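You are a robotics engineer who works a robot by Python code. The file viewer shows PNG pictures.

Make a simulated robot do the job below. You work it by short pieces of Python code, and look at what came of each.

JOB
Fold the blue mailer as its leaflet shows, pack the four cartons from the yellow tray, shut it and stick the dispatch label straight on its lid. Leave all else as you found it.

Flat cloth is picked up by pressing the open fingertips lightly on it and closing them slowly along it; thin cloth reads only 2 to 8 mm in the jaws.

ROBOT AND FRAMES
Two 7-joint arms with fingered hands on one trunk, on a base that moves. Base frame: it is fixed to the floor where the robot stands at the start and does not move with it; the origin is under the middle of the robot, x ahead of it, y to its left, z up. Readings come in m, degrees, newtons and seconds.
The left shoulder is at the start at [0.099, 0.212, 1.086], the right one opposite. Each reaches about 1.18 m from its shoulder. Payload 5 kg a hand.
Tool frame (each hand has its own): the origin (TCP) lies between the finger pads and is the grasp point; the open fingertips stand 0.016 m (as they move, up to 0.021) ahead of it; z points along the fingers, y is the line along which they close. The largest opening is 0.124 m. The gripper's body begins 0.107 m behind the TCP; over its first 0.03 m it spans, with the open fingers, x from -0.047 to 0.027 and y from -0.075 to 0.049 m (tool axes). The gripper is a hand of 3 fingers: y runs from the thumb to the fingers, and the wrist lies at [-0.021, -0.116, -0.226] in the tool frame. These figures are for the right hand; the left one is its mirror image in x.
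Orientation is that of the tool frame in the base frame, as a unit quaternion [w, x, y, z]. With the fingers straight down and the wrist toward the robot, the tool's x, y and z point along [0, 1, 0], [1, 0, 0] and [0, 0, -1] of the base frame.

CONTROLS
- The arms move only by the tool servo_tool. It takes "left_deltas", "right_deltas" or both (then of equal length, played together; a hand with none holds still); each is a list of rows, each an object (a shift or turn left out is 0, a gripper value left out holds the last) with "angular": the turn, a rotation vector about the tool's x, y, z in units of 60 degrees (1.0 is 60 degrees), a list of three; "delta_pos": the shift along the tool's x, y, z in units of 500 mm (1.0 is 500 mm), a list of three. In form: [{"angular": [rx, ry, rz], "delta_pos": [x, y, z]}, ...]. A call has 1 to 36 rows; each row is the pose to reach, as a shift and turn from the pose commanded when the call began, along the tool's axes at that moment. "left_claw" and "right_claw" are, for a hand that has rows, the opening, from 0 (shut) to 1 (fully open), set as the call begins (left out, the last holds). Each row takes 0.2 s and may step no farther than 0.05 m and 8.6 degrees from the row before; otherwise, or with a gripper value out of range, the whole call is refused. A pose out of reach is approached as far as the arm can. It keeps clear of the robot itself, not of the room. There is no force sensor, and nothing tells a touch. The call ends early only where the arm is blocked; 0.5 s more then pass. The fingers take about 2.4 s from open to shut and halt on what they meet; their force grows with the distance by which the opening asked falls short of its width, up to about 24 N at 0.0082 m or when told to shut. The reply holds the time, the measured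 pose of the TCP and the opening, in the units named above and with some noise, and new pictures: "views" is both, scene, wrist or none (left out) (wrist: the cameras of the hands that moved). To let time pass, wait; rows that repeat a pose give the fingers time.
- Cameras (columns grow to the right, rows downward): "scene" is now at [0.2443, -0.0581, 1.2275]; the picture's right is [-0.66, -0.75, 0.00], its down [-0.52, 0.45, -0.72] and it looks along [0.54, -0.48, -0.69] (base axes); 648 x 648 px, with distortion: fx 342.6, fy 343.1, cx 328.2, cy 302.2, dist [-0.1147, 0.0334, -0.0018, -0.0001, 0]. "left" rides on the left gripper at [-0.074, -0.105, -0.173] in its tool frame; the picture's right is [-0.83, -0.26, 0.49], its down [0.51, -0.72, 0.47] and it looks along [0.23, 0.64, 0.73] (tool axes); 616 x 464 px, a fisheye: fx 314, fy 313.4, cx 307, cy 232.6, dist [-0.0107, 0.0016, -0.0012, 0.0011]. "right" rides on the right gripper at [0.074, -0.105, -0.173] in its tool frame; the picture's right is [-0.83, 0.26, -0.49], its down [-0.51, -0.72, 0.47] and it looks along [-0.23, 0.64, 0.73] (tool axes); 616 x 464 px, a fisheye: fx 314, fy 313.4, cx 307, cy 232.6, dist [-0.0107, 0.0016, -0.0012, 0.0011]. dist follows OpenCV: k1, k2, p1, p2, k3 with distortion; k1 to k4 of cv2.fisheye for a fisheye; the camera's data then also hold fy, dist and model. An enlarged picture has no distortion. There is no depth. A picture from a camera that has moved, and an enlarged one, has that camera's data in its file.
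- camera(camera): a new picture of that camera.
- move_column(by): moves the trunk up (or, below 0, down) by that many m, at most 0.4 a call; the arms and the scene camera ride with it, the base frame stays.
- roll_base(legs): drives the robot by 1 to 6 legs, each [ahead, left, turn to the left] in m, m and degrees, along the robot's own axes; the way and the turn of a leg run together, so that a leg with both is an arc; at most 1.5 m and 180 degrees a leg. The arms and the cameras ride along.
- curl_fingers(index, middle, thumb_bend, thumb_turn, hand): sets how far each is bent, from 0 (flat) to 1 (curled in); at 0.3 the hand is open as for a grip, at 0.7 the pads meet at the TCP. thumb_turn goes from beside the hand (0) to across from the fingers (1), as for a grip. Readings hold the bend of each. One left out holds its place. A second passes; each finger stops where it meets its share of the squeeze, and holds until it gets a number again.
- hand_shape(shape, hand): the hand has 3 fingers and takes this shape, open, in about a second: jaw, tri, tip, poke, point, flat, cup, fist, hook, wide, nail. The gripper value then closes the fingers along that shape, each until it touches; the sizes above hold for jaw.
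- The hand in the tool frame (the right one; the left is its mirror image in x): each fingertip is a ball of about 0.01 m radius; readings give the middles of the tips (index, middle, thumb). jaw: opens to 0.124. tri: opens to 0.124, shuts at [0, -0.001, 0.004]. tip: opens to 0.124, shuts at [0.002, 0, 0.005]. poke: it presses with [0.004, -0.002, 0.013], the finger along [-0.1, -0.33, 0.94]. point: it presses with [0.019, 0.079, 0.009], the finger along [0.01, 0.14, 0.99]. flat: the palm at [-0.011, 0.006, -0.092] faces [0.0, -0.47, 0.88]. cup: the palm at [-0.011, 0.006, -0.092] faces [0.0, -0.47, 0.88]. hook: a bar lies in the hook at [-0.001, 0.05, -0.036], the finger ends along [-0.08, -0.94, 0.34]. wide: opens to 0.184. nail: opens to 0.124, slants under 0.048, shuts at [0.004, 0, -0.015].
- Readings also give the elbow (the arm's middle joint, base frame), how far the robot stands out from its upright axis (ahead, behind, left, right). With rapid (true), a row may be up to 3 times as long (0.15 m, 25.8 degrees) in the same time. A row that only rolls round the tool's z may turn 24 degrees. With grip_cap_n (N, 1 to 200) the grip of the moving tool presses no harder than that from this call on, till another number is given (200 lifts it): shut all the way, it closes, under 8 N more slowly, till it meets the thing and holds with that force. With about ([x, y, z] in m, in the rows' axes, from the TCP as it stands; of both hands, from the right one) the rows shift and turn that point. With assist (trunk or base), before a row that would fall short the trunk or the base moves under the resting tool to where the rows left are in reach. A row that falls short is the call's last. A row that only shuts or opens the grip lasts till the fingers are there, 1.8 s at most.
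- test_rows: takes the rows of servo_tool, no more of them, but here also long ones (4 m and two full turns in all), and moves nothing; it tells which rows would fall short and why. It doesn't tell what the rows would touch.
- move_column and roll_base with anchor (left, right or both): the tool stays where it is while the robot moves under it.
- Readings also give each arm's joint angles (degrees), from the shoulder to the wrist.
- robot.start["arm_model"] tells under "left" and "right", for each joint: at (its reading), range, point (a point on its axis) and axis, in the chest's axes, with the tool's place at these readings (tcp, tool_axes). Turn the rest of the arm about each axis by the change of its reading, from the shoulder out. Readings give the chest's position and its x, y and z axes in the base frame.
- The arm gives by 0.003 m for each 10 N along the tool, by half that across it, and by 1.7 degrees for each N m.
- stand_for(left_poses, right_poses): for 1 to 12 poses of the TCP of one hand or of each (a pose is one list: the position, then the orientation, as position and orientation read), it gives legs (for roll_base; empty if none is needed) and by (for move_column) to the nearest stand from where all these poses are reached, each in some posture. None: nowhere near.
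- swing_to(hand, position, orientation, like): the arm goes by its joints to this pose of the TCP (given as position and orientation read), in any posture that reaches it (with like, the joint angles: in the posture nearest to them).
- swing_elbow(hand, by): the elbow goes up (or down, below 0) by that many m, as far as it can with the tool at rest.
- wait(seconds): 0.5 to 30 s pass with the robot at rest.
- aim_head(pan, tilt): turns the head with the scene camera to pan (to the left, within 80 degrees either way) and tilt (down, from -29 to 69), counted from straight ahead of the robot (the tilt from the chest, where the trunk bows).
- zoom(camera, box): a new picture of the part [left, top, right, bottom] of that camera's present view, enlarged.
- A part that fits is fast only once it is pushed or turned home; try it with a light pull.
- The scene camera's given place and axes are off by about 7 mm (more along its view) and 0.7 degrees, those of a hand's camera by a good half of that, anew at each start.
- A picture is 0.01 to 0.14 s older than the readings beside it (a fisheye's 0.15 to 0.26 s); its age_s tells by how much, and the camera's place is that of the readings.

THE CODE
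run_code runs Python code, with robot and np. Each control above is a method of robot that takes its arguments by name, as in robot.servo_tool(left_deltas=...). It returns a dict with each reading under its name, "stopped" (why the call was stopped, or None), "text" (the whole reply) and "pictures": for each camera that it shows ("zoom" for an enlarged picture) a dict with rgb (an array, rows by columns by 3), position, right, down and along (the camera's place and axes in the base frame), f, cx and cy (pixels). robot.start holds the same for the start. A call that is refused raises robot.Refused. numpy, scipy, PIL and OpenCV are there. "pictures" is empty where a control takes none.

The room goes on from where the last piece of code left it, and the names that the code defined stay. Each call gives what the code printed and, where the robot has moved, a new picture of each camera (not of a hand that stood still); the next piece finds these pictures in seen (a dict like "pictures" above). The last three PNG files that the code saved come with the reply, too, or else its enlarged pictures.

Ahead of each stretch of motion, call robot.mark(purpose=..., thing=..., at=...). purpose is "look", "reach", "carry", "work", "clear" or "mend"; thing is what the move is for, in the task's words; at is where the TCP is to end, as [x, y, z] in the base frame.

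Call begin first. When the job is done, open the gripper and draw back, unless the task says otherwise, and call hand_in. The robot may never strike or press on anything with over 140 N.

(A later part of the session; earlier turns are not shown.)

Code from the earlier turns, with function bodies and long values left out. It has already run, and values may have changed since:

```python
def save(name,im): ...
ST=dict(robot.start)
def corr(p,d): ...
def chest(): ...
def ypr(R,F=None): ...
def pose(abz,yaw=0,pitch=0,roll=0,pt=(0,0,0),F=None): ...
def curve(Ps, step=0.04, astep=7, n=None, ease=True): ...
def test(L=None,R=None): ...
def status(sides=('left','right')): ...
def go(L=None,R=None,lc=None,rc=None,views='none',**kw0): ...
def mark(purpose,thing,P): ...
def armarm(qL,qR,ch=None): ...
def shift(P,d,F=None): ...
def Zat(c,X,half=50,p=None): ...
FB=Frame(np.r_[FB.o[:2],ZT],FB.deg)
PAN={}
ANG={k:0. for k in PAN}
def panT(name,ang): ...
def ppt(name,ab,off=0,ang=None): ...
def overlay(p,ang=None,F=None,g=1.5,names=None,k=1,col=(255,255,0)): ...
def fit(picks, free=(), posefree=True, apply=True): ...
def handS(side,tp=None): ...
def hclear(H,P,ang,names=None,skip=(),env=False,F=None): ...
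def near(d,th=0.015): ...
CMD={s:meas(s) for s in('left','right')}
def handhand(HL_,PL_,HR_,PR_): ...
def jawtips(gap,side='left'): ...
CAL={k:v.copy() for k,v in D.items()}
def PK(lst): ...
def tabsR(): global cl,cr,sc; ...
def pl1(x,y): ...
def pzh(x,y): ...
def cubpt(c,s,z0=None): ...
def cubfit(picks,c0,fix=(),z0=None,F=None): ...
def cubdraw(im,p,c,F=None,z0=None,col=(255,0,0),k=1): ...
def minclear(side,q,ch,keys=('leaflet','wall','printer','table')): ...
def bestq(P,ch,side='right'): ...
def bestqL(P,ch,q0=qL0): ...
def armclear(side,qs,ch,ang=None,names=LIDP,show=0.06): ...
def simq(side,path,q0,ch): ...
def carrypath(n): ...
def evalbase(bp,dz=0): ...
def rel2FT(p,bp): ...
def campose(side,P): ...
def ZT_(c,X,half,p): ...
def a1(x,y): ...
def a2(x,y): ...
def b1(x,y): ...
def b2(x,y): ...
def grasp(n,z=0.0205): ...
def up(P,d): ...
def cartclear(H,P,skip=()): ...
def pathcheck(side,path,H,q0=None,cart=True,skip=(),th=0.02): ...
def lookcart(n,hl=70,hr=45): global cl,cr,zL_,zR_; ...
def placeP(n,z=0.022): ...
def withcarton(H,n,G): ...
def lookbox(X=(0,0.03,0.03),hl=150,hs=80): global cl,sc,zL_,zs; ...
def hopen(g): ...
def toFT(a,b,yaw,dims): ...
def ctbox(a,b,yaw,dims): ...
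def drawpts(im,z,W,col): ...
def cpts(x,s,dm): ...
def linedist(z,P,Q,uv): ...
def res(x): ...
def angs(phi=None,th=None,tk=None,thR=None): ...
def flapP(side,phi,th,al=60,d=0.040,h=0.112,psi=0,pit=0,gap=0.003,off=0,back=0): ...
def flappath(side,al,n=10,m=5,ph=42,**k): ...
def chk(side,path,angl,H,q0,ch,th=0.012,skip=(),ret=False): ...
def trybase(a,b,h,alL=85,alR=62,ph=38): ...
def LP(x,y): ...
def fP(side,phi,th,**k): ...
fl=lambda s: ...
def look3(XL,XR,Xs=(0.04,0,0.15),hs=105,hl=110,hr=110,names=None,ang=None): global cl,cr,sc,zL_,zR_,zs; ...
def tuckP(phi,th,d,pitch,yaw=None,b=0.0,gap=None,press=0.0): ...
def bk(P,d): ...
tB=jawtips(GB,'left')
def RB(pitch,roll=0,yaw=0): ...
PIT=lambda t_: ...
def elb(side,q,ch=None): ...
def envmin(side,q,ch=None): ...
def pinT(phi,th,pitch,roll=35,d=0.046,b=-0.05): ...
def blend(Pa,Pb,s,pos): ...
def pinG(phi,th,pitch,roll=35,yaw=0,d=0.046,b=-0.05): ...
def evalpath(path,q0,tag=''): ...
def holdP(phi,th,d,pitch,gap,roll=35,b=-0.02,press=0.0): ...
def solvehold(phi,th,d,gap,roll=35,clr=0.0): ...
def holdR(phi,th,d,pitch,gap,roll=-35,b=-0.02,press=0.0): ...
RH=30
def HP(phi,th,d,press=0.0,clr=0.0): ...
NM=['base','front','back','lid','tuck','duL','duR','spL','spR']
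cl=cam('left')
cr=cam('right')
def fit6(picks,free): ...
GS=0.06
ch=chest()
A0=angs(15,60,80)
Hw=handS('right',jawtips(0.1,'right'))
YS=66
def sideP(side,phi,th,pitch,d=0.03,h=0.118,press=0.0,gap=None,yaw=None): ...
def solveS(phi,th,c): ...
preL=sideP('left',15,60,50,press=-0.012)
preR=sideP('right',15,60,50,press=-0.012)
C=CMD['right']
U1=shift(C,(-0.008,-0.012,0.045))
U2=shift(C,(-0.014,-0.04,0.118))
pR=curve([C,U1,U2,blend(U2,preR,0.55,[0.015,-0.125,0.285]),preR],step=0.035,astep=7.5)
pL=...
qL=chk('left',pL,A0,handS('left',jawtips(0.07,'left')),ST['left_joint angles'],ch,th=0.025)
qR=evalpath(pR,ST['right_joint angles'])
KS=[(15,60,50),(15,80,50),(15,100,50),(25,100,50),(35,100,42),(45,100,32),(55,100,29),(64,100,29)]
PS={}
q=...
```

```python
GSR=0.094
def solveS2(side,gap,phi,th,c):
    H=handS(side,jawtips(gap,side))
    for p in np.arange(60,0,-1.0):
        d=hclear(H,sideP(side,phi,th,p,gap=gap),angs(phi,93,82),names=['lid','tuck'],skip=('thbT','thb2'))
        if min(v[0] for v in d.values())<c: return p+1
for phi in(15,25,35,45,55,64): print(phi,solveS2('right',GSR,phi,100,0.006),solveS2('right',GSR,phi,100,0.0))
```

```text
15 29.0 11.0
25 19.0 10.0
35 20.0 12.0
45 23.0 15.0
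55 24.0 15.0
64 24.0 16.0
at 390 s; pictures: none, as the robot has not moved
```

```python
PIT_L=lambda phi:np.interp(phi,[15,25,35,45,55,64],[50,50,42,32,29,29]); PIT_R=lambda phi:np.interp(phi,[15,25,35,45,64],[30,22,16,16,17])
def SP(s,phi,th,**k): return sideP(s,phi,th,PIT_L(phi),**k) if s=='left' else sideP(s,phi,th,PIT_R(phi),gap=GSR,**k)
preL=SP('left',15,60,press=-0.012); preR=SP('right',15,60,press=-0.012); Hw=handS('right',jawtips(GSR,'right'))
pR=curve([C,U1,U2,blend(U2,preR,0.55,[0.015,-0.115,0.285]),preR],step=0.035,astep=7)
pL=curve([CMD['left'],blend(CMD['left'],preL,0.2,[0.155,0.07,0.11]),blend(CMD['left'],preL,0.55,[0.13,0.16,0.21]),blend(CMD['left'],preL,0.85,[0.07,0.16,0.245]),preL],step=0.04,astep=7,n=len(pR))
for an in(angs(17,62,90),A0): print([ (lambda d:round(min(v[0] for v in d.values())*1000))(hclear(Hw,P,an,names=['tuck','lid','duR'])) for P in pR])
qL=chk('left',pL,A0,handS('left',jawtips(0.07,'left')),ST['left_joint angles'],ch,th=0.025)
qR=evalpath(pR,ST['right_joint angles']); armarm(qL,qR,ch)
KS=[(15,60),(15,80),(15,100),(25,100),(35,100),(45,100),(55,100),(64,100)]
q=evalpath([SP('right',*k) for k in KS],qR[-1])
for k in KS: print(k,near(hclear(Hw,SP('right',*k),angs(k[0],min(k[1],94),80),skip=('thbT',)),0.012),handhand(handS('left',jawtips(GS,'left')),SP('left',*k),Hw,SP('right',*k)))
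```

```text
[1, 5, 14, 33, 42, 43, 45, 50, 52, 45, 28, 15, 15]
[-3, 0, 9, 25, 30, 30, 35, 41, 45, 41, 26, 12, 12]
left 13 rows ik 0.0 q0 [ 90.  23. -86.  51. -55.  77. 120.] qend [ 64.  58. -55.  95. -24.  47.  90.] |q6| 47.0 77.0 |q5| 55.0 |q7| 120.0 dq 6.0 
     {'lid': (0.0177, 'idxT', 12), 'tuck': (0.0177, 'idxT', 12), 'duL': (0.0134, 'thbT', 12)}
 ik 0.0 qend [ 113.   59. -113.  120.   34.   -8.   51.] q6 -60.0 -8.0 q4max 135.0 q7 51.0 111.0 elbow z 0.38 (0.185, 'printer', 'arm0.17') 0
arm-arm (np.float64(0.166), 'back', 'back', 0)
 ik 0.0001 qend [ 107.   51. -115.  123.   30.  -24.   55.] q6 -24.0 -10.0 q4max 124.0 q7 51.0 55.0 elbow z 0.46 (0.158, 'printer', 'flange') 7
(15, 60) {'duR': (0.0035, 'thb2')} (0.108, 'idxT', 'idxT')
(15, 80) {'lid': (0.0108, 'idxT'), 'tuck': (0.0108, 'idxT'), 'duR': (0.0037, 'thb2')} (0.091, 'idxT', 'idxT')
(15, 100) {'lid': (0.0069, 'idxT'), 'tuck': (0.0069, 'idxT'), 'duR': (0.0004, 'thb2')} (0.071, 'idxT', 'idxT')
(25, 100) {'lid': (0.008, 'idxT'), 'tuck': (0.0103, 'thb1'), 'duR': (-0.001, 'thb2')} (0.066, 'idxT', 'idx2')
(35, 100) {'lid': (0.0034, 'thb1'), 'tuck': (0.0062, 'thb1'), 'duR': (-0.0021, 'thb2')} (0.054, 'idxT', 'idx2')
(45, 100) {'lid': (0.0011, 'thb1'), 'tuck': (0.0066, 'thb1'), 'duR': (-0.0022, 'thb2')} (0.046, 'idx2', 'idx2')
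(55, 100) {'lid': (0.0012, 'thb1'), 'tuck': (0.0085, 'thb1'), 'duR': (-0.0022, 'thb2')} (0.043, 'idx2', 'idx2')
(64, 100) {'lid': (0.0006, 'thb2'), 'tuck': (0.0119, 'thb1'), 'duR': (-0.0022, 'thb2')} (0.043, 'idx2', 'idx2')
at 390 s; pictures: none, as the robot has not moved
```

```python
def SP(s,phi,th,**k): return sideP(s,phi,th,PIT_L(phi),**k) if s=='left' else sideP(s,phi,th,np.interp(phi,[15,64],[35,31]),gap=GSR,yaw=54,**k)
preR=SP('right',15,60,press=-0.012)
pR=curve([C,U1,U2,blend(U2,preR,0.55,[0.025,-0.115,0.285]),preR],step=0.035,astep=7)
pL=curve([CMD['left'],blend(CMD['left'],preL,0.2,[0.155,0.07,0.11]),blend(CMD['left'],preL,0.55,[0.13,0.16,0.21]),blend(CMD['left'],preL,0.85,[0.07,0.16,0.245]),preL],step=0.04,astep=7,n=len(pR))
print([ (lambda d:round(min(v[0] for v in d.values())*1000))(hclear(Hw,P,A0,names=['tuck','lid','duR'])) for P in pR],len(pL),len(pR))
qR=evalpath(pR,ST['right_joint angles'])
q=evalpath([SP('right',*k) for k in KS],qR[-1])
for k in KS: print(k,near(hclear(Hw,SP('right',*k),angs(k[0],min(k[1],94),80),skip=('thbT',)),0.012),handhand(handS('left',jawtips(GS,'left')),SP('left',*k),Hw,SP('right',*k)))
```

```text
[-3, 0, 8, 25, 28, 28, 31, 37, 38, 27, 12, 12] 12 12
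 ik 0.0 qend [ 98.  62. -99. 125.   7. -22.  75.] q6 -60.0 -22.0 q4max 135.0 q7 75.0 111.0 elbow z 0.38 (0.185, 'printer', 'arm0.17') 0
 ik 0.0002 qend [ 87.  57. -98. 129.  -4. -32.  78.] q6 -32.0 -24.0 q4max 130.0 q7 76.0 78.0 elbow z 0.37 (0.125, 'printer', 'arm0.00') 7
(15, 60) {'duR': (0.0029, 'thb2')} (0.124, 'idxT', 'idxT')
(15, 80) {'duR': (0.0037, 'thb2')} (0.108, 'idxT', 'idxT')
(15, 100) {'duR': (0.0007, 'thb2')} (0.088, 'idxT', 'idxT')
(25, 100) {'duR': (0.0004, 'thb2')} (0.087, 'idxT', 'idxT')
(35, 100) {'duR': (0.0002, 'thb2')} (0.079, 'idxT', 'idxT')
(45, 100) {'duR': (-0.0, 'thb2')} (0.068, 'mid2', 'idxT')
(55, 100) {'lid': (0.0093, 'thb2'), 'duR': (-0.0002, 'thb2')} (0.064, 'mid2', 'idxT')
(64, 100) {'lid': (0.0072, 'thb2'), 'duR': (-0.0004, 'thb2')} (0.063, 'mid2', 'idxT')
at 390 s; pictures: none, as the robot has not moved
```

```python
mark('mend','dust flaps of the blue mailer',preR)
r=go(R=[shift(C,(-0.001,0,0.004)),shift(C,(-0.004,-0.001,0.008)),shift(C,(-0.006,-0.003,0.014))],rc=GSR/0.184)
pR=curve([CMD['right'],shift(C,(-0.012,-0.012,0.05)),U2,blend(U2,preR,0.55,[0.025,-0.115,0.285]),preR],step=0.035,astep=7)
pL=curve([CMD['left'],blend(CMD['left'],preL,0.2,[0.155,0.07,0.11]),blend(CMD['left'],preL,0.55,[0.13,0.16,0.21]),blend(CMD['left'],preL,0.85,[0.07,0.16,0.245]),preL],step=0.04,astep=7,n=len(pR))
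r=go(L=pL[:6],R=pR[:6],lc=GS/0.124); status()
look3((0.04,0.06,0.14),(0.0,0.0,0.15),Xs=(0.0,0,0.13),names=NM,hs=100,hl=200,hr=170,ang=A0)
```

```text
left tcp [0.1401 0.144  0.1896] ypr [-69.2  22.6 -12.7] err mm [ 2.9  0.7 -1.4] deg 0.3 gap 0.0591 jaw [0.51, 0.51, 0.52, 1.0]
    tips [[-0.0093, 0.0386, 0.0052], [0.0154, 0.0401, 0.0051], [-0.0002, -0.0411, 0.0033]] -> [[0.1436, 0.106, 0.2017], [0.1674, 0.1113, 0.1973], [0.1263, 0.178, 0.1709]]
    q [88.6, 41.1, -72.9, 66.2, -45.2, 71.0, 112.8] elbow [-0.3   0.4   0.36]
right tcp [ 0.0112 -0.0876  0.2799] ypr [19.7 21.1 24.7] err mm [1.6 1.  1.2] deg 0.1 gap 0.0923 wide [0.4, 0.4, 0.4, 0.99]
    tips [[0.0088, 0.0573, 0.0046], [-0.0158, 0.0568, 0.0038], [0.0003, -0.058, 0.0025]] -> [[0.0584, -0.0602, 0.3001], [0.0688, -0.0806, 0.291], [-0.0394, -0.1044, 0.257]]
    q [103.2, 58.4, -94.3, 135.0, 25.8, -50.1, 96.6] elbow [-0.17 -0.69  0.45]
Traceback (most recent call last):
  File "code245", line 6, in <module>
    look3((0.04,0.06,0.14),(0.0,0.0,0.15),Xs=(0.0,0,0.13),names=NM,hs=100,hl=200,hr=170,ang=A0)
    ~~~~~^^^^^^^^^^^^^^^^^^^^^^^^^^^^^^^^^^^^^^^^^^^^^^^^^^^^^^^^^^^^^^^^^^^^^^^^^^^^^^^^^^^^^^
  File "code210", line 11, in look3
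    sc=cam('scene'); cl=cam('left'); cr=cam('right'); zs=Zat('scene',Xs,hs,sc); zL_=Zat('left',XL,hl,cl); zR_=Zat('right',XR,hr,cr)
  File "code29", line 2, in cam
    def cam(c): return C(robot.camera(camera=c)['pictures'][c],c)
                       ~^^^^^^^^^^^^^^^^^^^^^^^^^^^^^^^^^^^^^^^^^
TypeError: 'tuple' object is not callable
at 393 s; pictures: scene, right, left
```

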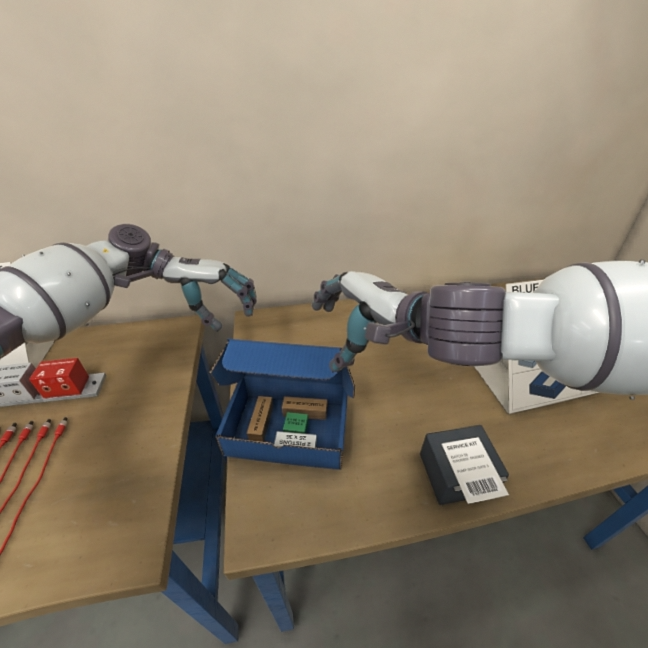

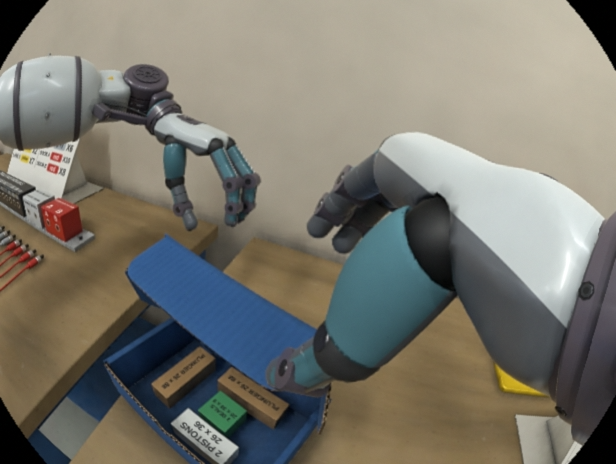

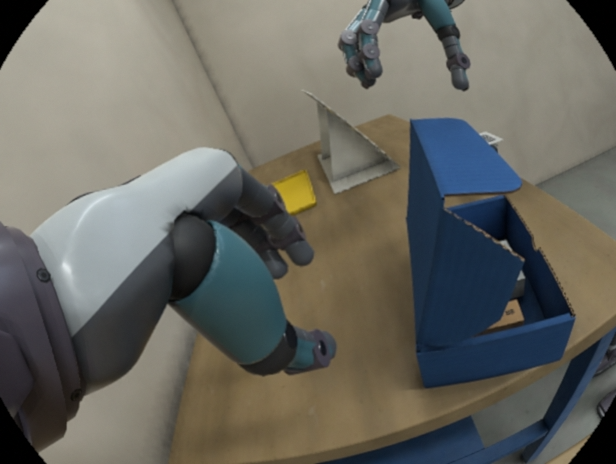

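```python
def C(p,c): return corr(p,CAL[c])
look3((0.02,0.08,0.13),(0.0,0.0,0.15),Xs=(0.0,0,0.13),names=NM,hs=95,hl=150,hr=150,ang=angs(17,63,84))
```

```text
at 393 s; pictures: a.png
```

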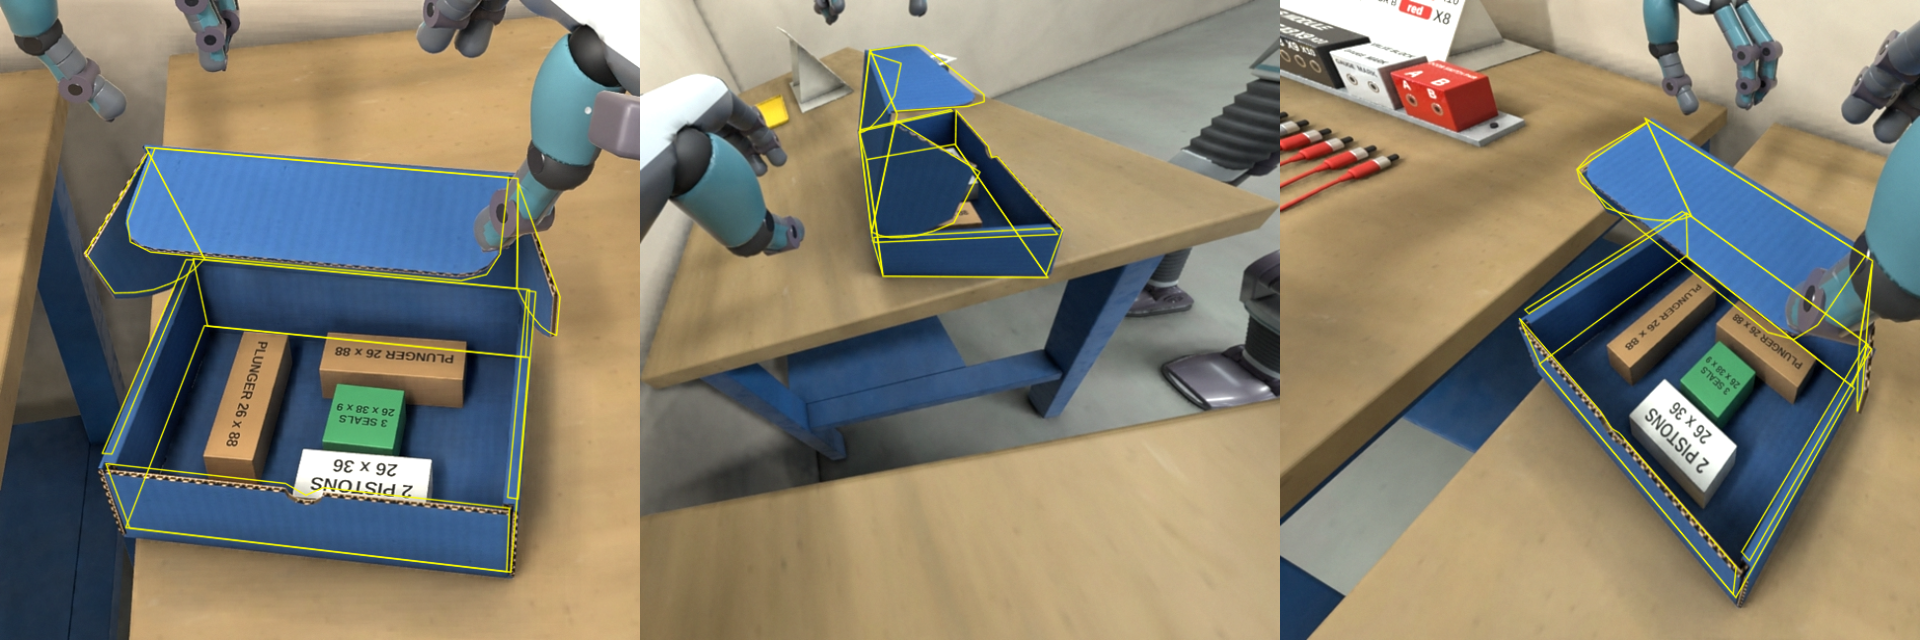

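```python
ANG.update(lid=16.5,tuck=82.0,duL=63.0,duR=63.0)
sq=lambda s:[SP(s,15,t_) for t_ in(62,72,82,92,100)]
L_=pL[6:]+sq('left'); R_=pR[6:]+sq('right')
mark('work','dust flaps of the blue mailer',L_[-1])
r=go(L=L_,R=R_); status()
look3((0.03,0.10,0.13),(0.03,-0.10,0.13),Xs=(0.0,0,0.13),names=NM,hs=90,hl=130,hr=130,ang=angs(16,95,82))
```

```text
left tcp [0.0265 0.095  0.2139] ypr [-66.1  49.7   0. ] err mm [ 2.  -0.3  0.1] deg 0.3 gap 0.0617 jaw [0.51, 0.51, 0.5, 1.0]
    tips [[-0.0096, 0.0404, 0.0047], [0.0154, 0.0401, 0.0051], [0.001, -0.0439, 0.0036]] -> [[0.0297, 0.064, 0.2417], [0.0526, 0.074, 0.2412], [0.017, 0.1189, 0.1781]]
    q [62.2, 58.1, -55.2, 99.2, -25.7, 42.9, 91.3] elbow [-0.47  0.47  0.3 ]
right tcp [ 0.0428 -0.0794  0.2177] ypr [54.  34.8  0.3] err mm [1.2 0.6 1.4] deg 0.4 gap 0.0949 wide [0.4, 0.4, 0.39, 0.99]
    tips [[0.0088, 0.0573, 0.0046], [-0.0158, 0.0568, 0.0038], [-0.0013, -0.0599, 0.0025]] -> [[0.0648, -0.0341, 0.2467], [0.0843, -0.0492, 0.2469], [0.0157, -0.1188, 0.1815]]
    q [96.4, 58.5, -97.6, 126.3, 5.7, -27.0, 76.3] elbow [-0.18 -0.69  0.42]
at 395 s; pictures: scene, right, left, a.png
```

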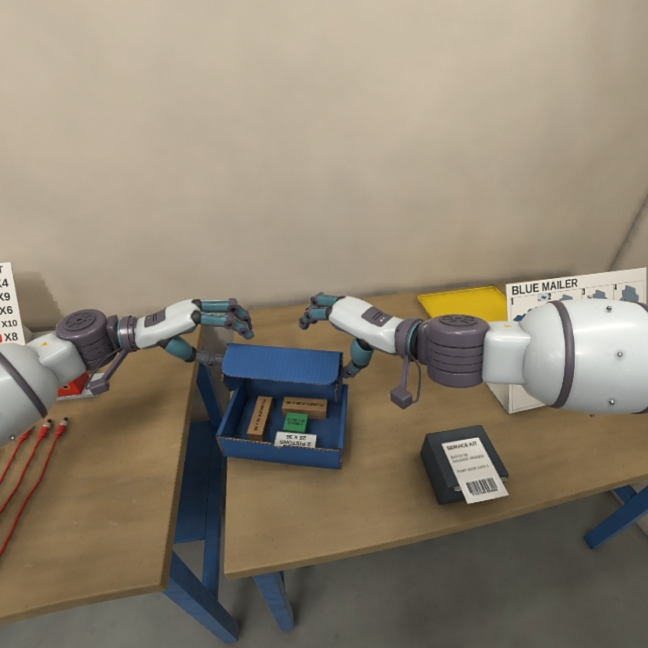

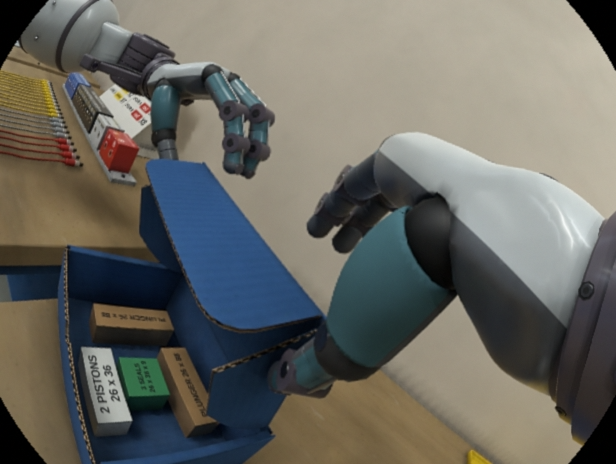

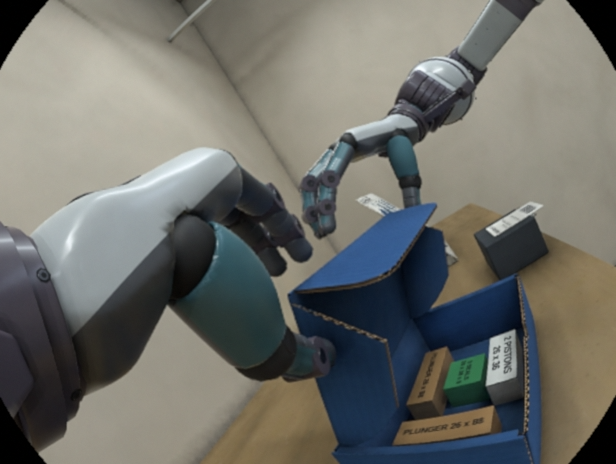

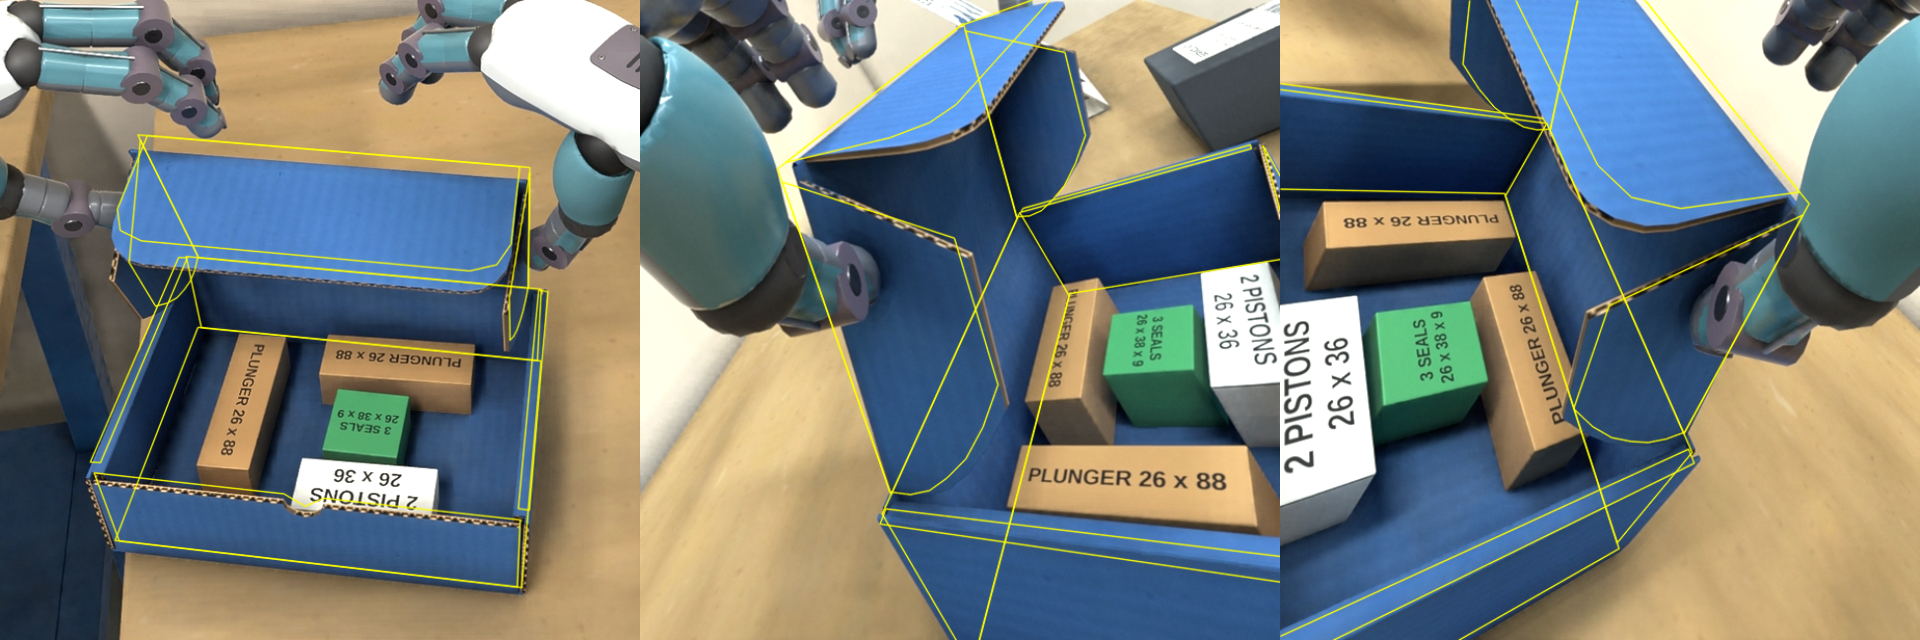

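```python
mark('work','lid of the blue mailer',SP('left',62,100))
phs=[20,25,30,35,40]
r=go(L=[SP('left',p_,100) for p_ in phs],R=[SP('right',p_,100) for p_ in phs]); status()
look3((0.02,0.10,0.11),(0.02,-0.10,0.11),Xs=(0.0,0,0.11),names=NM,hs=85,hl=140,hr=140,ang=angs(42,95,82))
```

```text
left tcp [-0.007   0.0885  0.1728] ypr [-66.3  37.    0.4] err mm [ 4.  -0.4  1.5] deg 0.3 gap 0.0597 jaw [0.51, 0.51, 0.51, 0.99]
    tips [[-0.0096, 0.0404, 0.0047], [0.0154, 0.0401, 0.0051], [-0.0007, -0.0399, 0.0046]] -> [[-0.0016, 0.0525, 0.1933], [0.0212, 0.0626, 0.1929], [-0.0194, 0.1149, 0.1451]]
    q [68.3, 62.3, -65.0, 105.6, -38.8, 37.9, 102.3] elbow [-0.48  0.49  0.33]
right tcp [ 0.0045 -0.0791  0.1784] ypr [54.2 32.6 -0.2] err mm [ 0.6 -0.1  0.1] deg 0.5 gap 0.0935 wide [0.4, 0.4, 0.4, 0.98]
    tips [[0.0088, 0.0573, 0.0046], [-0.0158, 0.0568, 0.0038], [0.0017, -0.0562, 0.0035]] -> [[0.0271, -0.0328, 0.2053], [0.0465, -0.0479, 0.2058], [-0.0234, -0.115, 0.1452]]
    q [92.4, 58.3, -98.6, 129.4, 1.6, -30.9, 77.2] elbow [-0.18 -0.69  0.4 ]
at 397 s; pictures: scene, right, left, a.png
```

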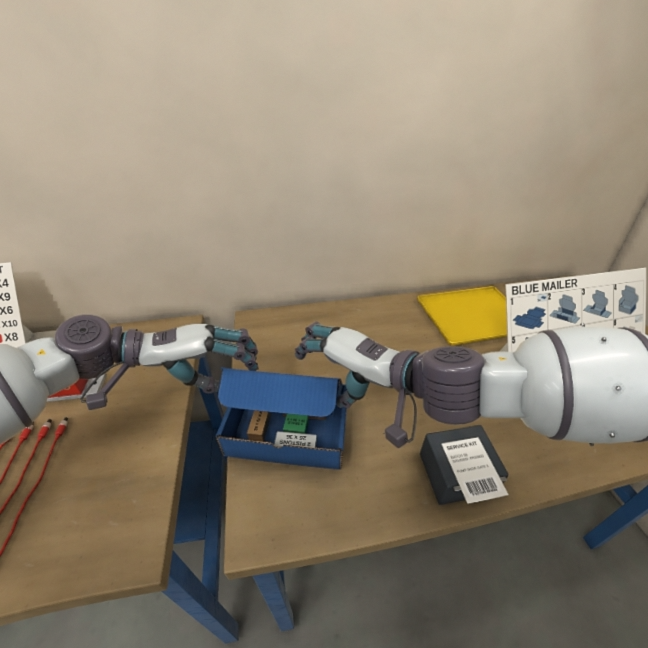

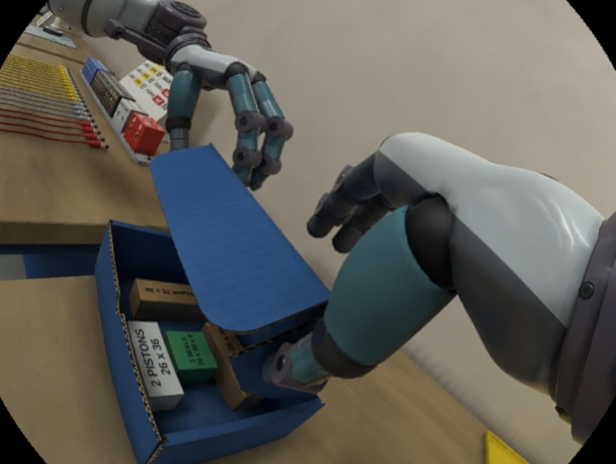

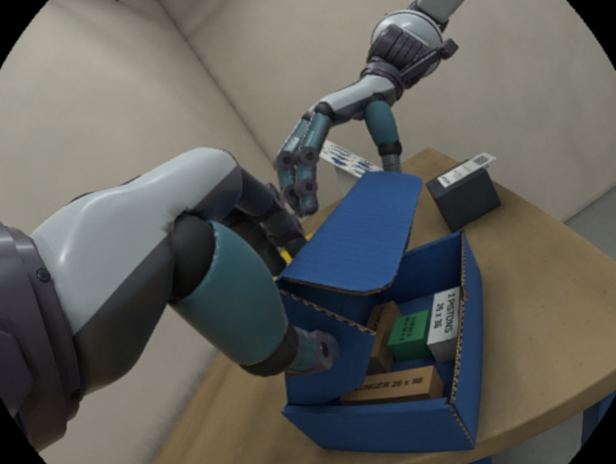

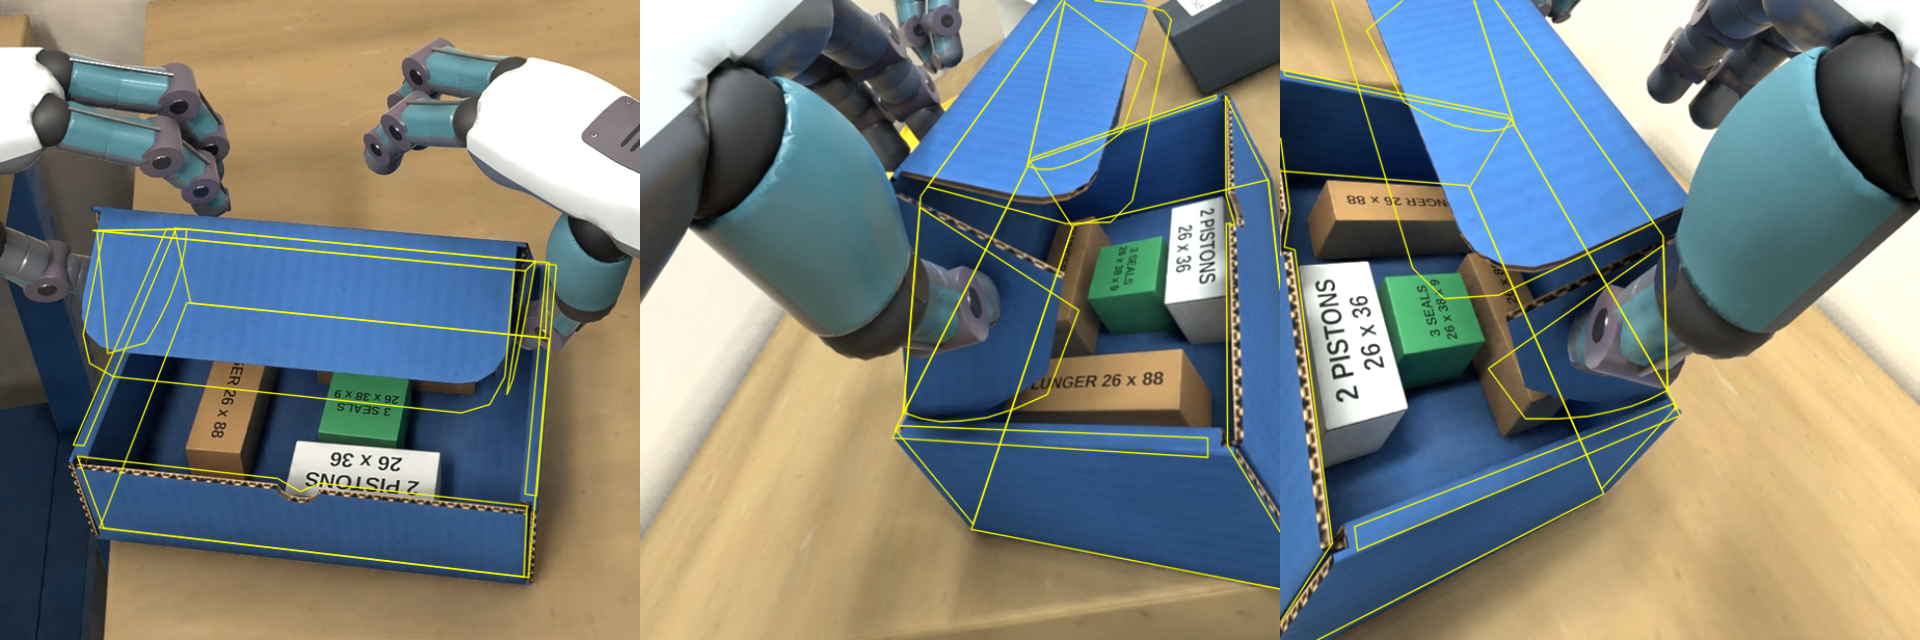

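```python
phs=[45,50,55,60,65]; dd_=[0.029,0.028,0.027,0.026,0.026]
L_=[sideP('left',p_,97,PIT_L(p_)-2,d=d_) for p_,d_ in zip(phs,dd_)]; R_=[SP('right',p_,97,d=d_) for p_,d_ in zip(phs,dd_)]
for p_,a,b in zip(phs,L_,R_): print(near(hclear(handS('left'),a,angs(p_,93,82),skip=('thbT',)),0.008),near(hclear(handS('right'),b,angs(p_,93,82),skip=('thbT',)),0.008))
r=go(L=L_+[L_[-1]],R=R_+[R_[-1]]); status()
look3((-0.01,0.10,0.09),(-0.01,-0.10,0.09),Xs=(-0.02,0,0.09),names=NM,hs=85,hl=150,hr=150,ang=angs(62,93,82))
```

```text
{'lid': (0.0014, 'idxT'), 'duL': (0.0017, 'thb2')} {'duR': (0.0002, 'thb2')}
{'lid': (0.0023, 'idxT'), 'duL': (0.0015, 'thb2')} {'duR': (0.0002, 'thb2')}
{'lid': (0.0025, 'idxT'), 'duL': (0.0013, 'thb2')} {'duR': (0.0002, 'thb2')}
{'lid': (0.0036, 'idxT'), 'duL': (0.0014, 'thb2')} {'duR': (0.0001, 'thb2')}
{'lid': (0.0034, 'idxT'), 'duL': (0.0013, 'thb2')} {'duR': (0.0001, 'thb2')}
left tcp [-0.0243  0.0871  0.1218] ypr [-65.9  27.2  -0.2] err mm [2.6 0.1 1.4] deg 0.3 gap 0.0601 jaw [0.5, 0.51, 0.5, 1.0]
    tips [[-0.0087, 0.0397, 0.006], [0.0154, 0.0401, 0.0051], [0.0016, -0.0422, 0.0041]] -> [[-0.0167, 0.0488, 0.1346], [0.0053, 0.0587, 0.1356], [-0.0374, 0.1203, 0.0988]]
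    q [73.4, 62.5, -73.7, 107.3, -51.2, 35.8, 112.5] elbow [-0.47  0.49  0.35]
right tcp [-0.012  -0.0798  0.132 ] ypr [54.2 31.2 -0. ] err mm [1.  0.4 0.5] deg 0.3 gap 0.0922 wide [0.4, 0.4, 0.4, 0.99]
    tips [[0.0088, 0.0573, 0.0046], [-0.0158, 0.0568, 0.0038], [-0.0017, -0.0588, 0.0037]] -> [[0.0109, -0.0329, 0.1577], [0.0304, -0.048, 0.1582], [-0.039, -0.12, 0.0984]]
    q [86.4, 57.5, -97.8, 128.7, -2.9, -31.7, 77.4] elbow [-0.18 -0.69  0.37]
at 399 s; pictures: scene, right, left, a.png
```

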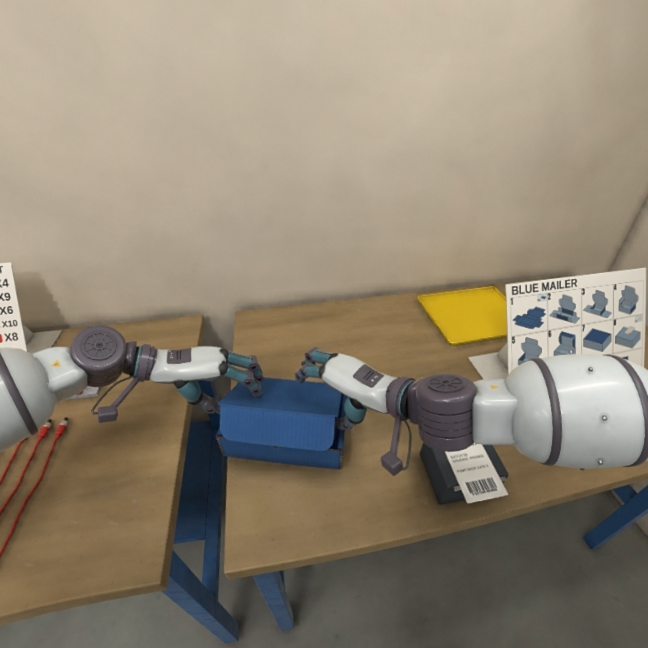

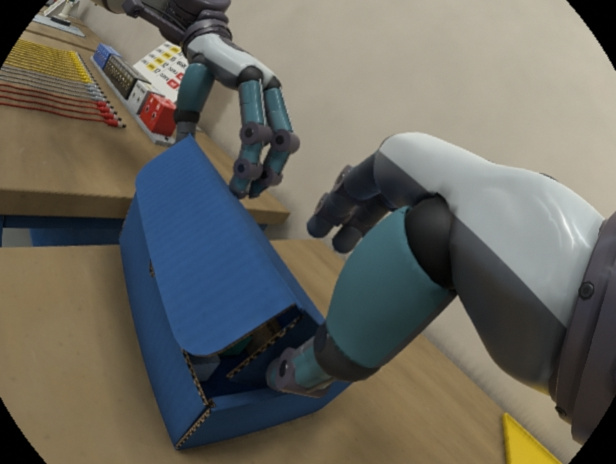

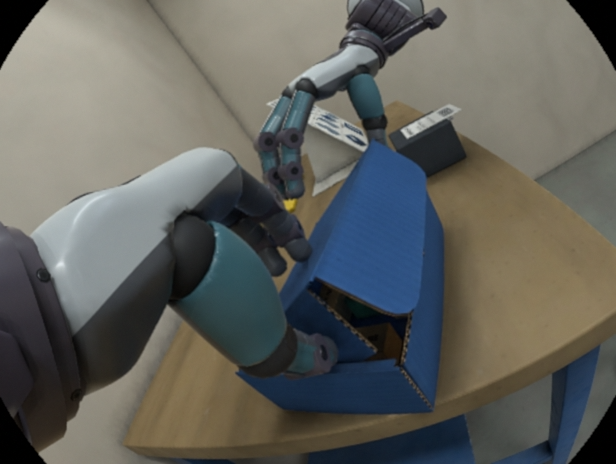

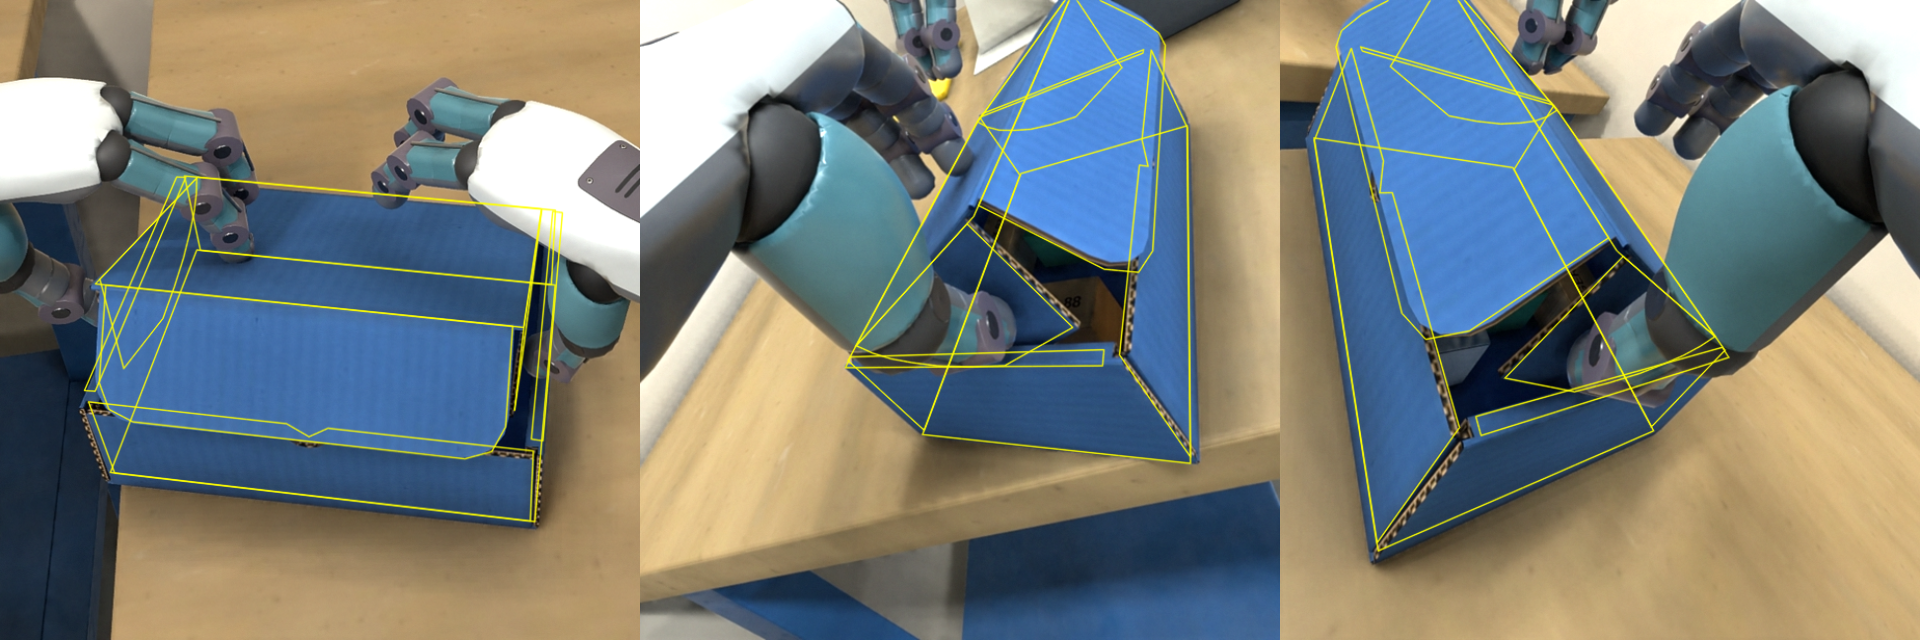

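```python
ANG.update(lid=62.0,tuck=82.0,duL=93.0,duR=95.0)
picks=PK([('lid',(0.307,0.1095),0,96,285),('lid',(0.307,-0.1095),0,522,326),('front',(-0.1525,0.118),0,88,408),('front',(-0.1525,-0.118),0,533,456),('front',(-0.079,-0.118),0,533,525),('front',(-0.142,0),0,307,443),('tuck',(0.375,-0.085),0,466,457),
 ('lid',(0.307,0.1095),0,972,209),('duL',(0.2765,0.172),0,1080,325),('front',(-0.1525,0.118),0,1123,352),('front',(-0.079,0.118),0,1194,455),('tuck',(0.375,0.085),0,1139,260),
 ('lid',(0.307,-0.1095),0,1625,246),('duR',(0.2765,-0.172),0,1505,370),('front',(-0.1525,-0.118),0,1460,430),('front',(-0.079,-0.118),0,1376,554),('tuck',(0.375,-0.085),0,1424,329)])
s=fit(picks,free=('lid','tuck','duL','duR','front'))
ch=chest(); PH=float(ANG['lid']); TKa=float(ANG['tuck'])
GH=0.052; Hh=handS('right',jawtips(GH,'right'))
def HP(phi,th,d,press=0.0,clr=0.0,b=-0.02):
    p,_=solvehold(phi,th,d,GH,RH,clr); return holdP(phi,th,d,p,GH,RH,press=press,b=b)
Hc=HP(PH,TKa+2,0.038,clr=0.0005); print(FB.l(Hc[0]),ypr(Hc[1]))
C0_=CMD['right']
pR=curve([C0_,shift(C0_,(-0.012,-0.014,0.01)),blend(C0_,Hc,0.35,[-0.07,-0.098,0.165]),blend(C0_,Hc,0.8,[-0.08,-0.05,0.16]),shift(Hc,(-0.012,-0.004,0.012)),Hc],step=0.03,astep=7)
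gp=lambda i:max(GH,GSR-0.011*i)
print([(lambda d:(round(min(v[0] for v in d.values())*1000),min(d,key=lambda k:d[k][0])))(hclear(handS('right',jawtips(gp(i),'right')),P,ANG)) for i,P in enumerate(pR)])
print([handhand(handS('left'),CMD['left'],handS('right',jawtips(gp(i),'right')),P)[0] for i,P in enumerate(pR)])
qR=evalpath(pR,ST['right_joint angles'])
GB=0.10; BS=pose([0.0915,-0.012,0.042],-86.4,0,-18,pt=(tB[0]+tB[2])/2); hovL=shift(BS,(0.016,0.012,0.012))
CL=CMD['left']
pL=curve([CL,shift(CL,(0.008,0.014,0.022)),blend(CL,hovL,0.45,[0.075,0.085,0.15]),blend(CL,hovL,0.85,[0.125,0.035,0.095]),hovL,BS],step=0.035,astep=7)
gl=lambda i:min(GB,GS+0.01*i)
print([(lambda d:(round(min(v[0] for v in d.values())*1000),min(d,key=lambda k:d[k][0])))(hclear(handS('left',jawtips(gl(i),'left')),P,ANG)) for i,P in enumerate(pL)])
print([handhand(handS('left',jawtips(gl(i),'left')),P,Hh,Hc)[0] for i,P in enumerate(pL)])
qL=chk('left',pL,ANG,handS('left'),ST['left_joint angles'],ch,th=-1); armarm(qL,qR[-1:],ch); print(FB.l(tB@BS[1].T+BS[0]).round(4))
```

```text
pose [ -0.0699   0.148  -16.7471] {'lid': 61.6, 'tuck': 90.5, 'duL': 92.5, 'duR': 95.6, 'front': 87.3} res mm [0.4 1.7 0.7 1.3 1.3 1.8 3.9 1.5 1.7 1.3 0.6 1.1 2.4 1.1 1.6 2.3 2.9]
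[-0.0535 -0.022   0.1344] [-0. 22. 30.]
[(12, 'duR'), (14, 'duR'), (17, 'tuck'), (22, 'tuck'), (24, 'lid'), (20, 'lid'), (15, 'lid'), (11, 'lid'), (6, 'lid'), (-1, 'tuck')]
[0.079, 0.091, 0.102, 0.106, 0.1, 0.088, 0.076, 0.063, 0.049, 0.042]
 ik 0.0 qend [ 69.  42. -86. 135.  -9. -79. 111.] q6 -81.0 -32.0 q4max 142.0 q7 77.0 111.0 elbow z 0.25 (0.097, 'printer', 'arm0.17') 9
[(11, 'duL'), (20, 'lid'), (27, 'lid'), (36, 'lid'), (38, 'lid'), (28, 'outL'), (28, 'back'), (27, 'back'), (17, 'back'), (1, 'back')]
[0.057, 0.062, 0.072, 0.087, 0.093, 0.105, 0.117, 0.119, 0.112, 0.096]
left 10 rows ik 0.0 q0 [ 75.  63. -73. 107. -51.  38. 113.] qend [ 90.  25. -88.  65. -61.  74. 120.] |q6| 38.0 76.0 |q5| 61.0 |q7| 120.0 dq 8.0 
     {}
arm-arm (np.float64(0.139), 'back', 'back', 0)
[[ 0.0913 -0.0724  0.0428]
 [ 0.1136 -0.0715  0.0353]
 [ 0.0917  0.0484  0.0412]]
at 399 s; pictures: none, as the robot has not moved
```

```python
za=Zat('left',(-0.07,0.10,0.11),70,cl); zb=Zat('right',(-0.07,-0.10,0.11),80,cr)
ims=[]
for z in(za,zb):
    im=overlay(z,g=1.7,names=['lid','front'])
    for tk,col in((82,(255,0,0)),(90,(0,255,0))):
        im=overlay({**z,'rgb':im},ang=angs(None,None,tk),g=1.0,names=['tuck'],col=col)
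    ims.append(im)
save('a.png',np.hstack(ims))
```

```text
at 399 s; pictures: a.png
```

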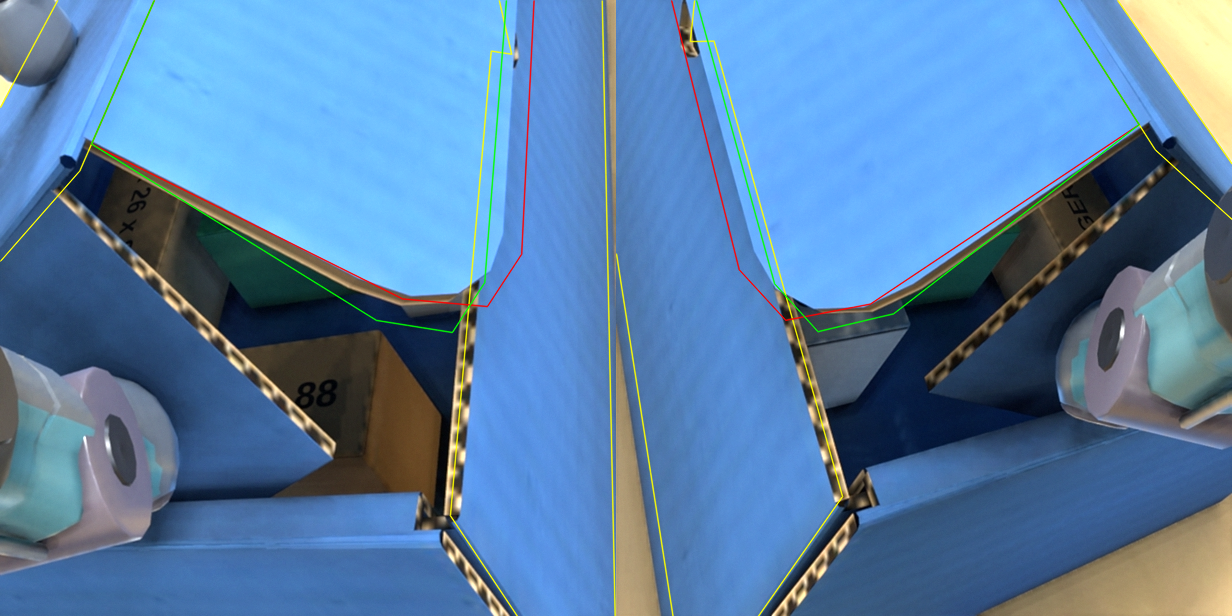

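```python
PAN['tuck']=('lid',(0.307,0),(1,0),[(0.307,-0.104),(0.307,0.104),(0.354,0.104),(0.366,0.098),(0.372,0.083),(0.372,-0.083),(0.366,-0.098),(0.354,-0.104)])
ANG.update(tuck=83.0); TKa=83.0
GH=0.060; RH=30; Hh=handS('right',jawtips(GH,'right')); tpH=jawtips(GH,'right')
Hc=HP(PH,TKa+1,0.038,clr=0.0); print(FB.l(Hc[0]),ypr(Hc[1]),solvehold(PH,TKa+1,0.038,GH,RH))
pR=curve([C0_,shift(C0_,(-0.012,-0.014,0.01)),blend(C0_,Hc,0.35,[-0.066,-0.098,0.165]),blend(C0_,Hc,0.8,[-0.074,-0.05,0.158]),shift(Hc,(-0.011,-0.004,0.011)),Hc],step=0.03,astep=7)
gp=lambda i:max(GH,GSR-0.011*i)
print([(lambda d:(round(min(v[0] for v in d.values())*1000),min(d,key=lambda k:d[k][0])))(hclear(handS('right',jawtips(gp(i),'right')),P,ANG)) for i,P in enumerate(pR)])
print([handhand(handS('left'),CMD['left'],handS('right',jawtips(gp(i),'right')),P)[0] for i,P in enumerate(pR)])
qR=evalpath(pR,ST['right_joint angles'])
KT=[(61,93,0.037),(60.5,103,0.036),(61,112,0.035),(66,112,0.033),(71,110,0.031)]
for k in KT: print(k,solvehold(*k,GH,RH),'tip',ppt('tuck',(0.372,0),-0.0015,angs(k[0],None,k[1])).round(4),'thumb',FB.l(HP(*k)[0]+HP(*k)[1]@tpH[2]).round(3))
print('wall top inner',ppt('front',(-0.1525,0.05),0.0015).round(4))
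q=evalpath([HP(*k) for k in KT],qR[-1])
def pressP(phi,s,pitch,press=0.0,b=-0.03,roll=RH):
    R=RB(pitch,roll); Rl,tt=panT('lid',angs(phi)); n=FB.R@Rl[:,2]; i=int(np.argmax((tpH[:2]@R.T)@n))
    return (FB.w(ppt('lid',(0.307-s,b),-(0.011-press),angs(phi)))-R@tpH[i],R)
pp=[pressP(78,0.062,12),pressP(84,0.058,3),pressP(90,0.055,-6)]
for P,ph in zip(pp,(78,84,90)): print(FB.l(tpH@P[1].T+P[0]).round(3).tolist(),near(hclear(Hh,P,angs(ph,90,95)),0.012))
q=evalpath(pp,q[-1])
```

```text
[-0.0516 -0.022   0.135 ] [-0. 14. 30.] (14.0, [0.042, 0.05])
[(12, 'duR'), (12, 'duR'), (12, 'tuck'), (16, 'tuck'), (19, 'tuck'), (23, 'tuck'), (20, 'lid'), (15, 'lid'), (10, 'lid'), (5, 'lid'), (-1, 'tuck')]
[0.079, 0.089, 0.099, 0.106, 0.101, 0.092, 0.08, 0.069, 0.057, 0.047, 0.043]
 ik 0.0 qend [ 74.  42. -86. 134.   3. -78. 113.] q6 -80.0 -32.0 q4max 141.0 q7 77.0 113.0 elbow z 0.27 (0.121, 'printer', 'arm0.17') 10
(61, 93, 0.037) (14.5, [0.047, 0.055]) tip [-0.0874  0.      0.0895] thumb [-0.085 -0.02   0.12 ]
(60.5, 103, 0.036) (14.0, [0.053, 0.061]) tip [-0.0767  0.      0.0868] thumb [-0.08  -0.02   0.118]
(61, 112, 0.035) (14.0, [0.059, 0.068]) tip [-0.0668  0.      0.0833] thumb [-0.075 -0.02   0.114]
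(66, 112, 0.033) (17.5, [0.06, 0.068]) tip [-0.067   0.      0.0707] thumb [-0.077 -0.02   0.103]
(71, 110, 0.031) (21.0, [0.059, 0.067]) tip [-0.0684  0.      0.058 ] thumb [-0.08  -0.02   0.092]
wall top inner [-0.081  0.05   0.075]
 ik 0.0001 qend [ 71.  42. -89. 132.  -9. -76. 114.] q6 -77.0 -76.0 q4max 134.0 q7 112.0 114.0 elbow z 0.25 (0.085, 'printer', 'arm0.17') 4
[[-0.014, -0.01, 0.115], [-0.011, -0.03, 0.104], [-0.092, -0.017, 0.095]] {'front': (0.01, 'thbT'), 'lid': (0.0, 'midT'), 'tuck': (0.0045, 'thbT')}
[[-0.018, -0.01, 0.106], [-0.017, -0.03, 0.095], [-0.099, -0.017, 0.099]] {'lid': (0.0, 'midT')}
[[-0.021, -0.01, 0.096], [-0.022, -0.03, 0.084], [-0.101, -0.017, 0.102]] {'lid': (0.0, 'midT')}
 ik 0.0 qend [ 76.  42. -82. 129.  27. -72. 112.] q6 -76.0 -72.0 q4max 132.0 q7 112.0 113.0 elbow z 0.26 (0.103, 'printer', 'arm0.17') 0
at 399 s; pictures: none, as the robot has not moved
```

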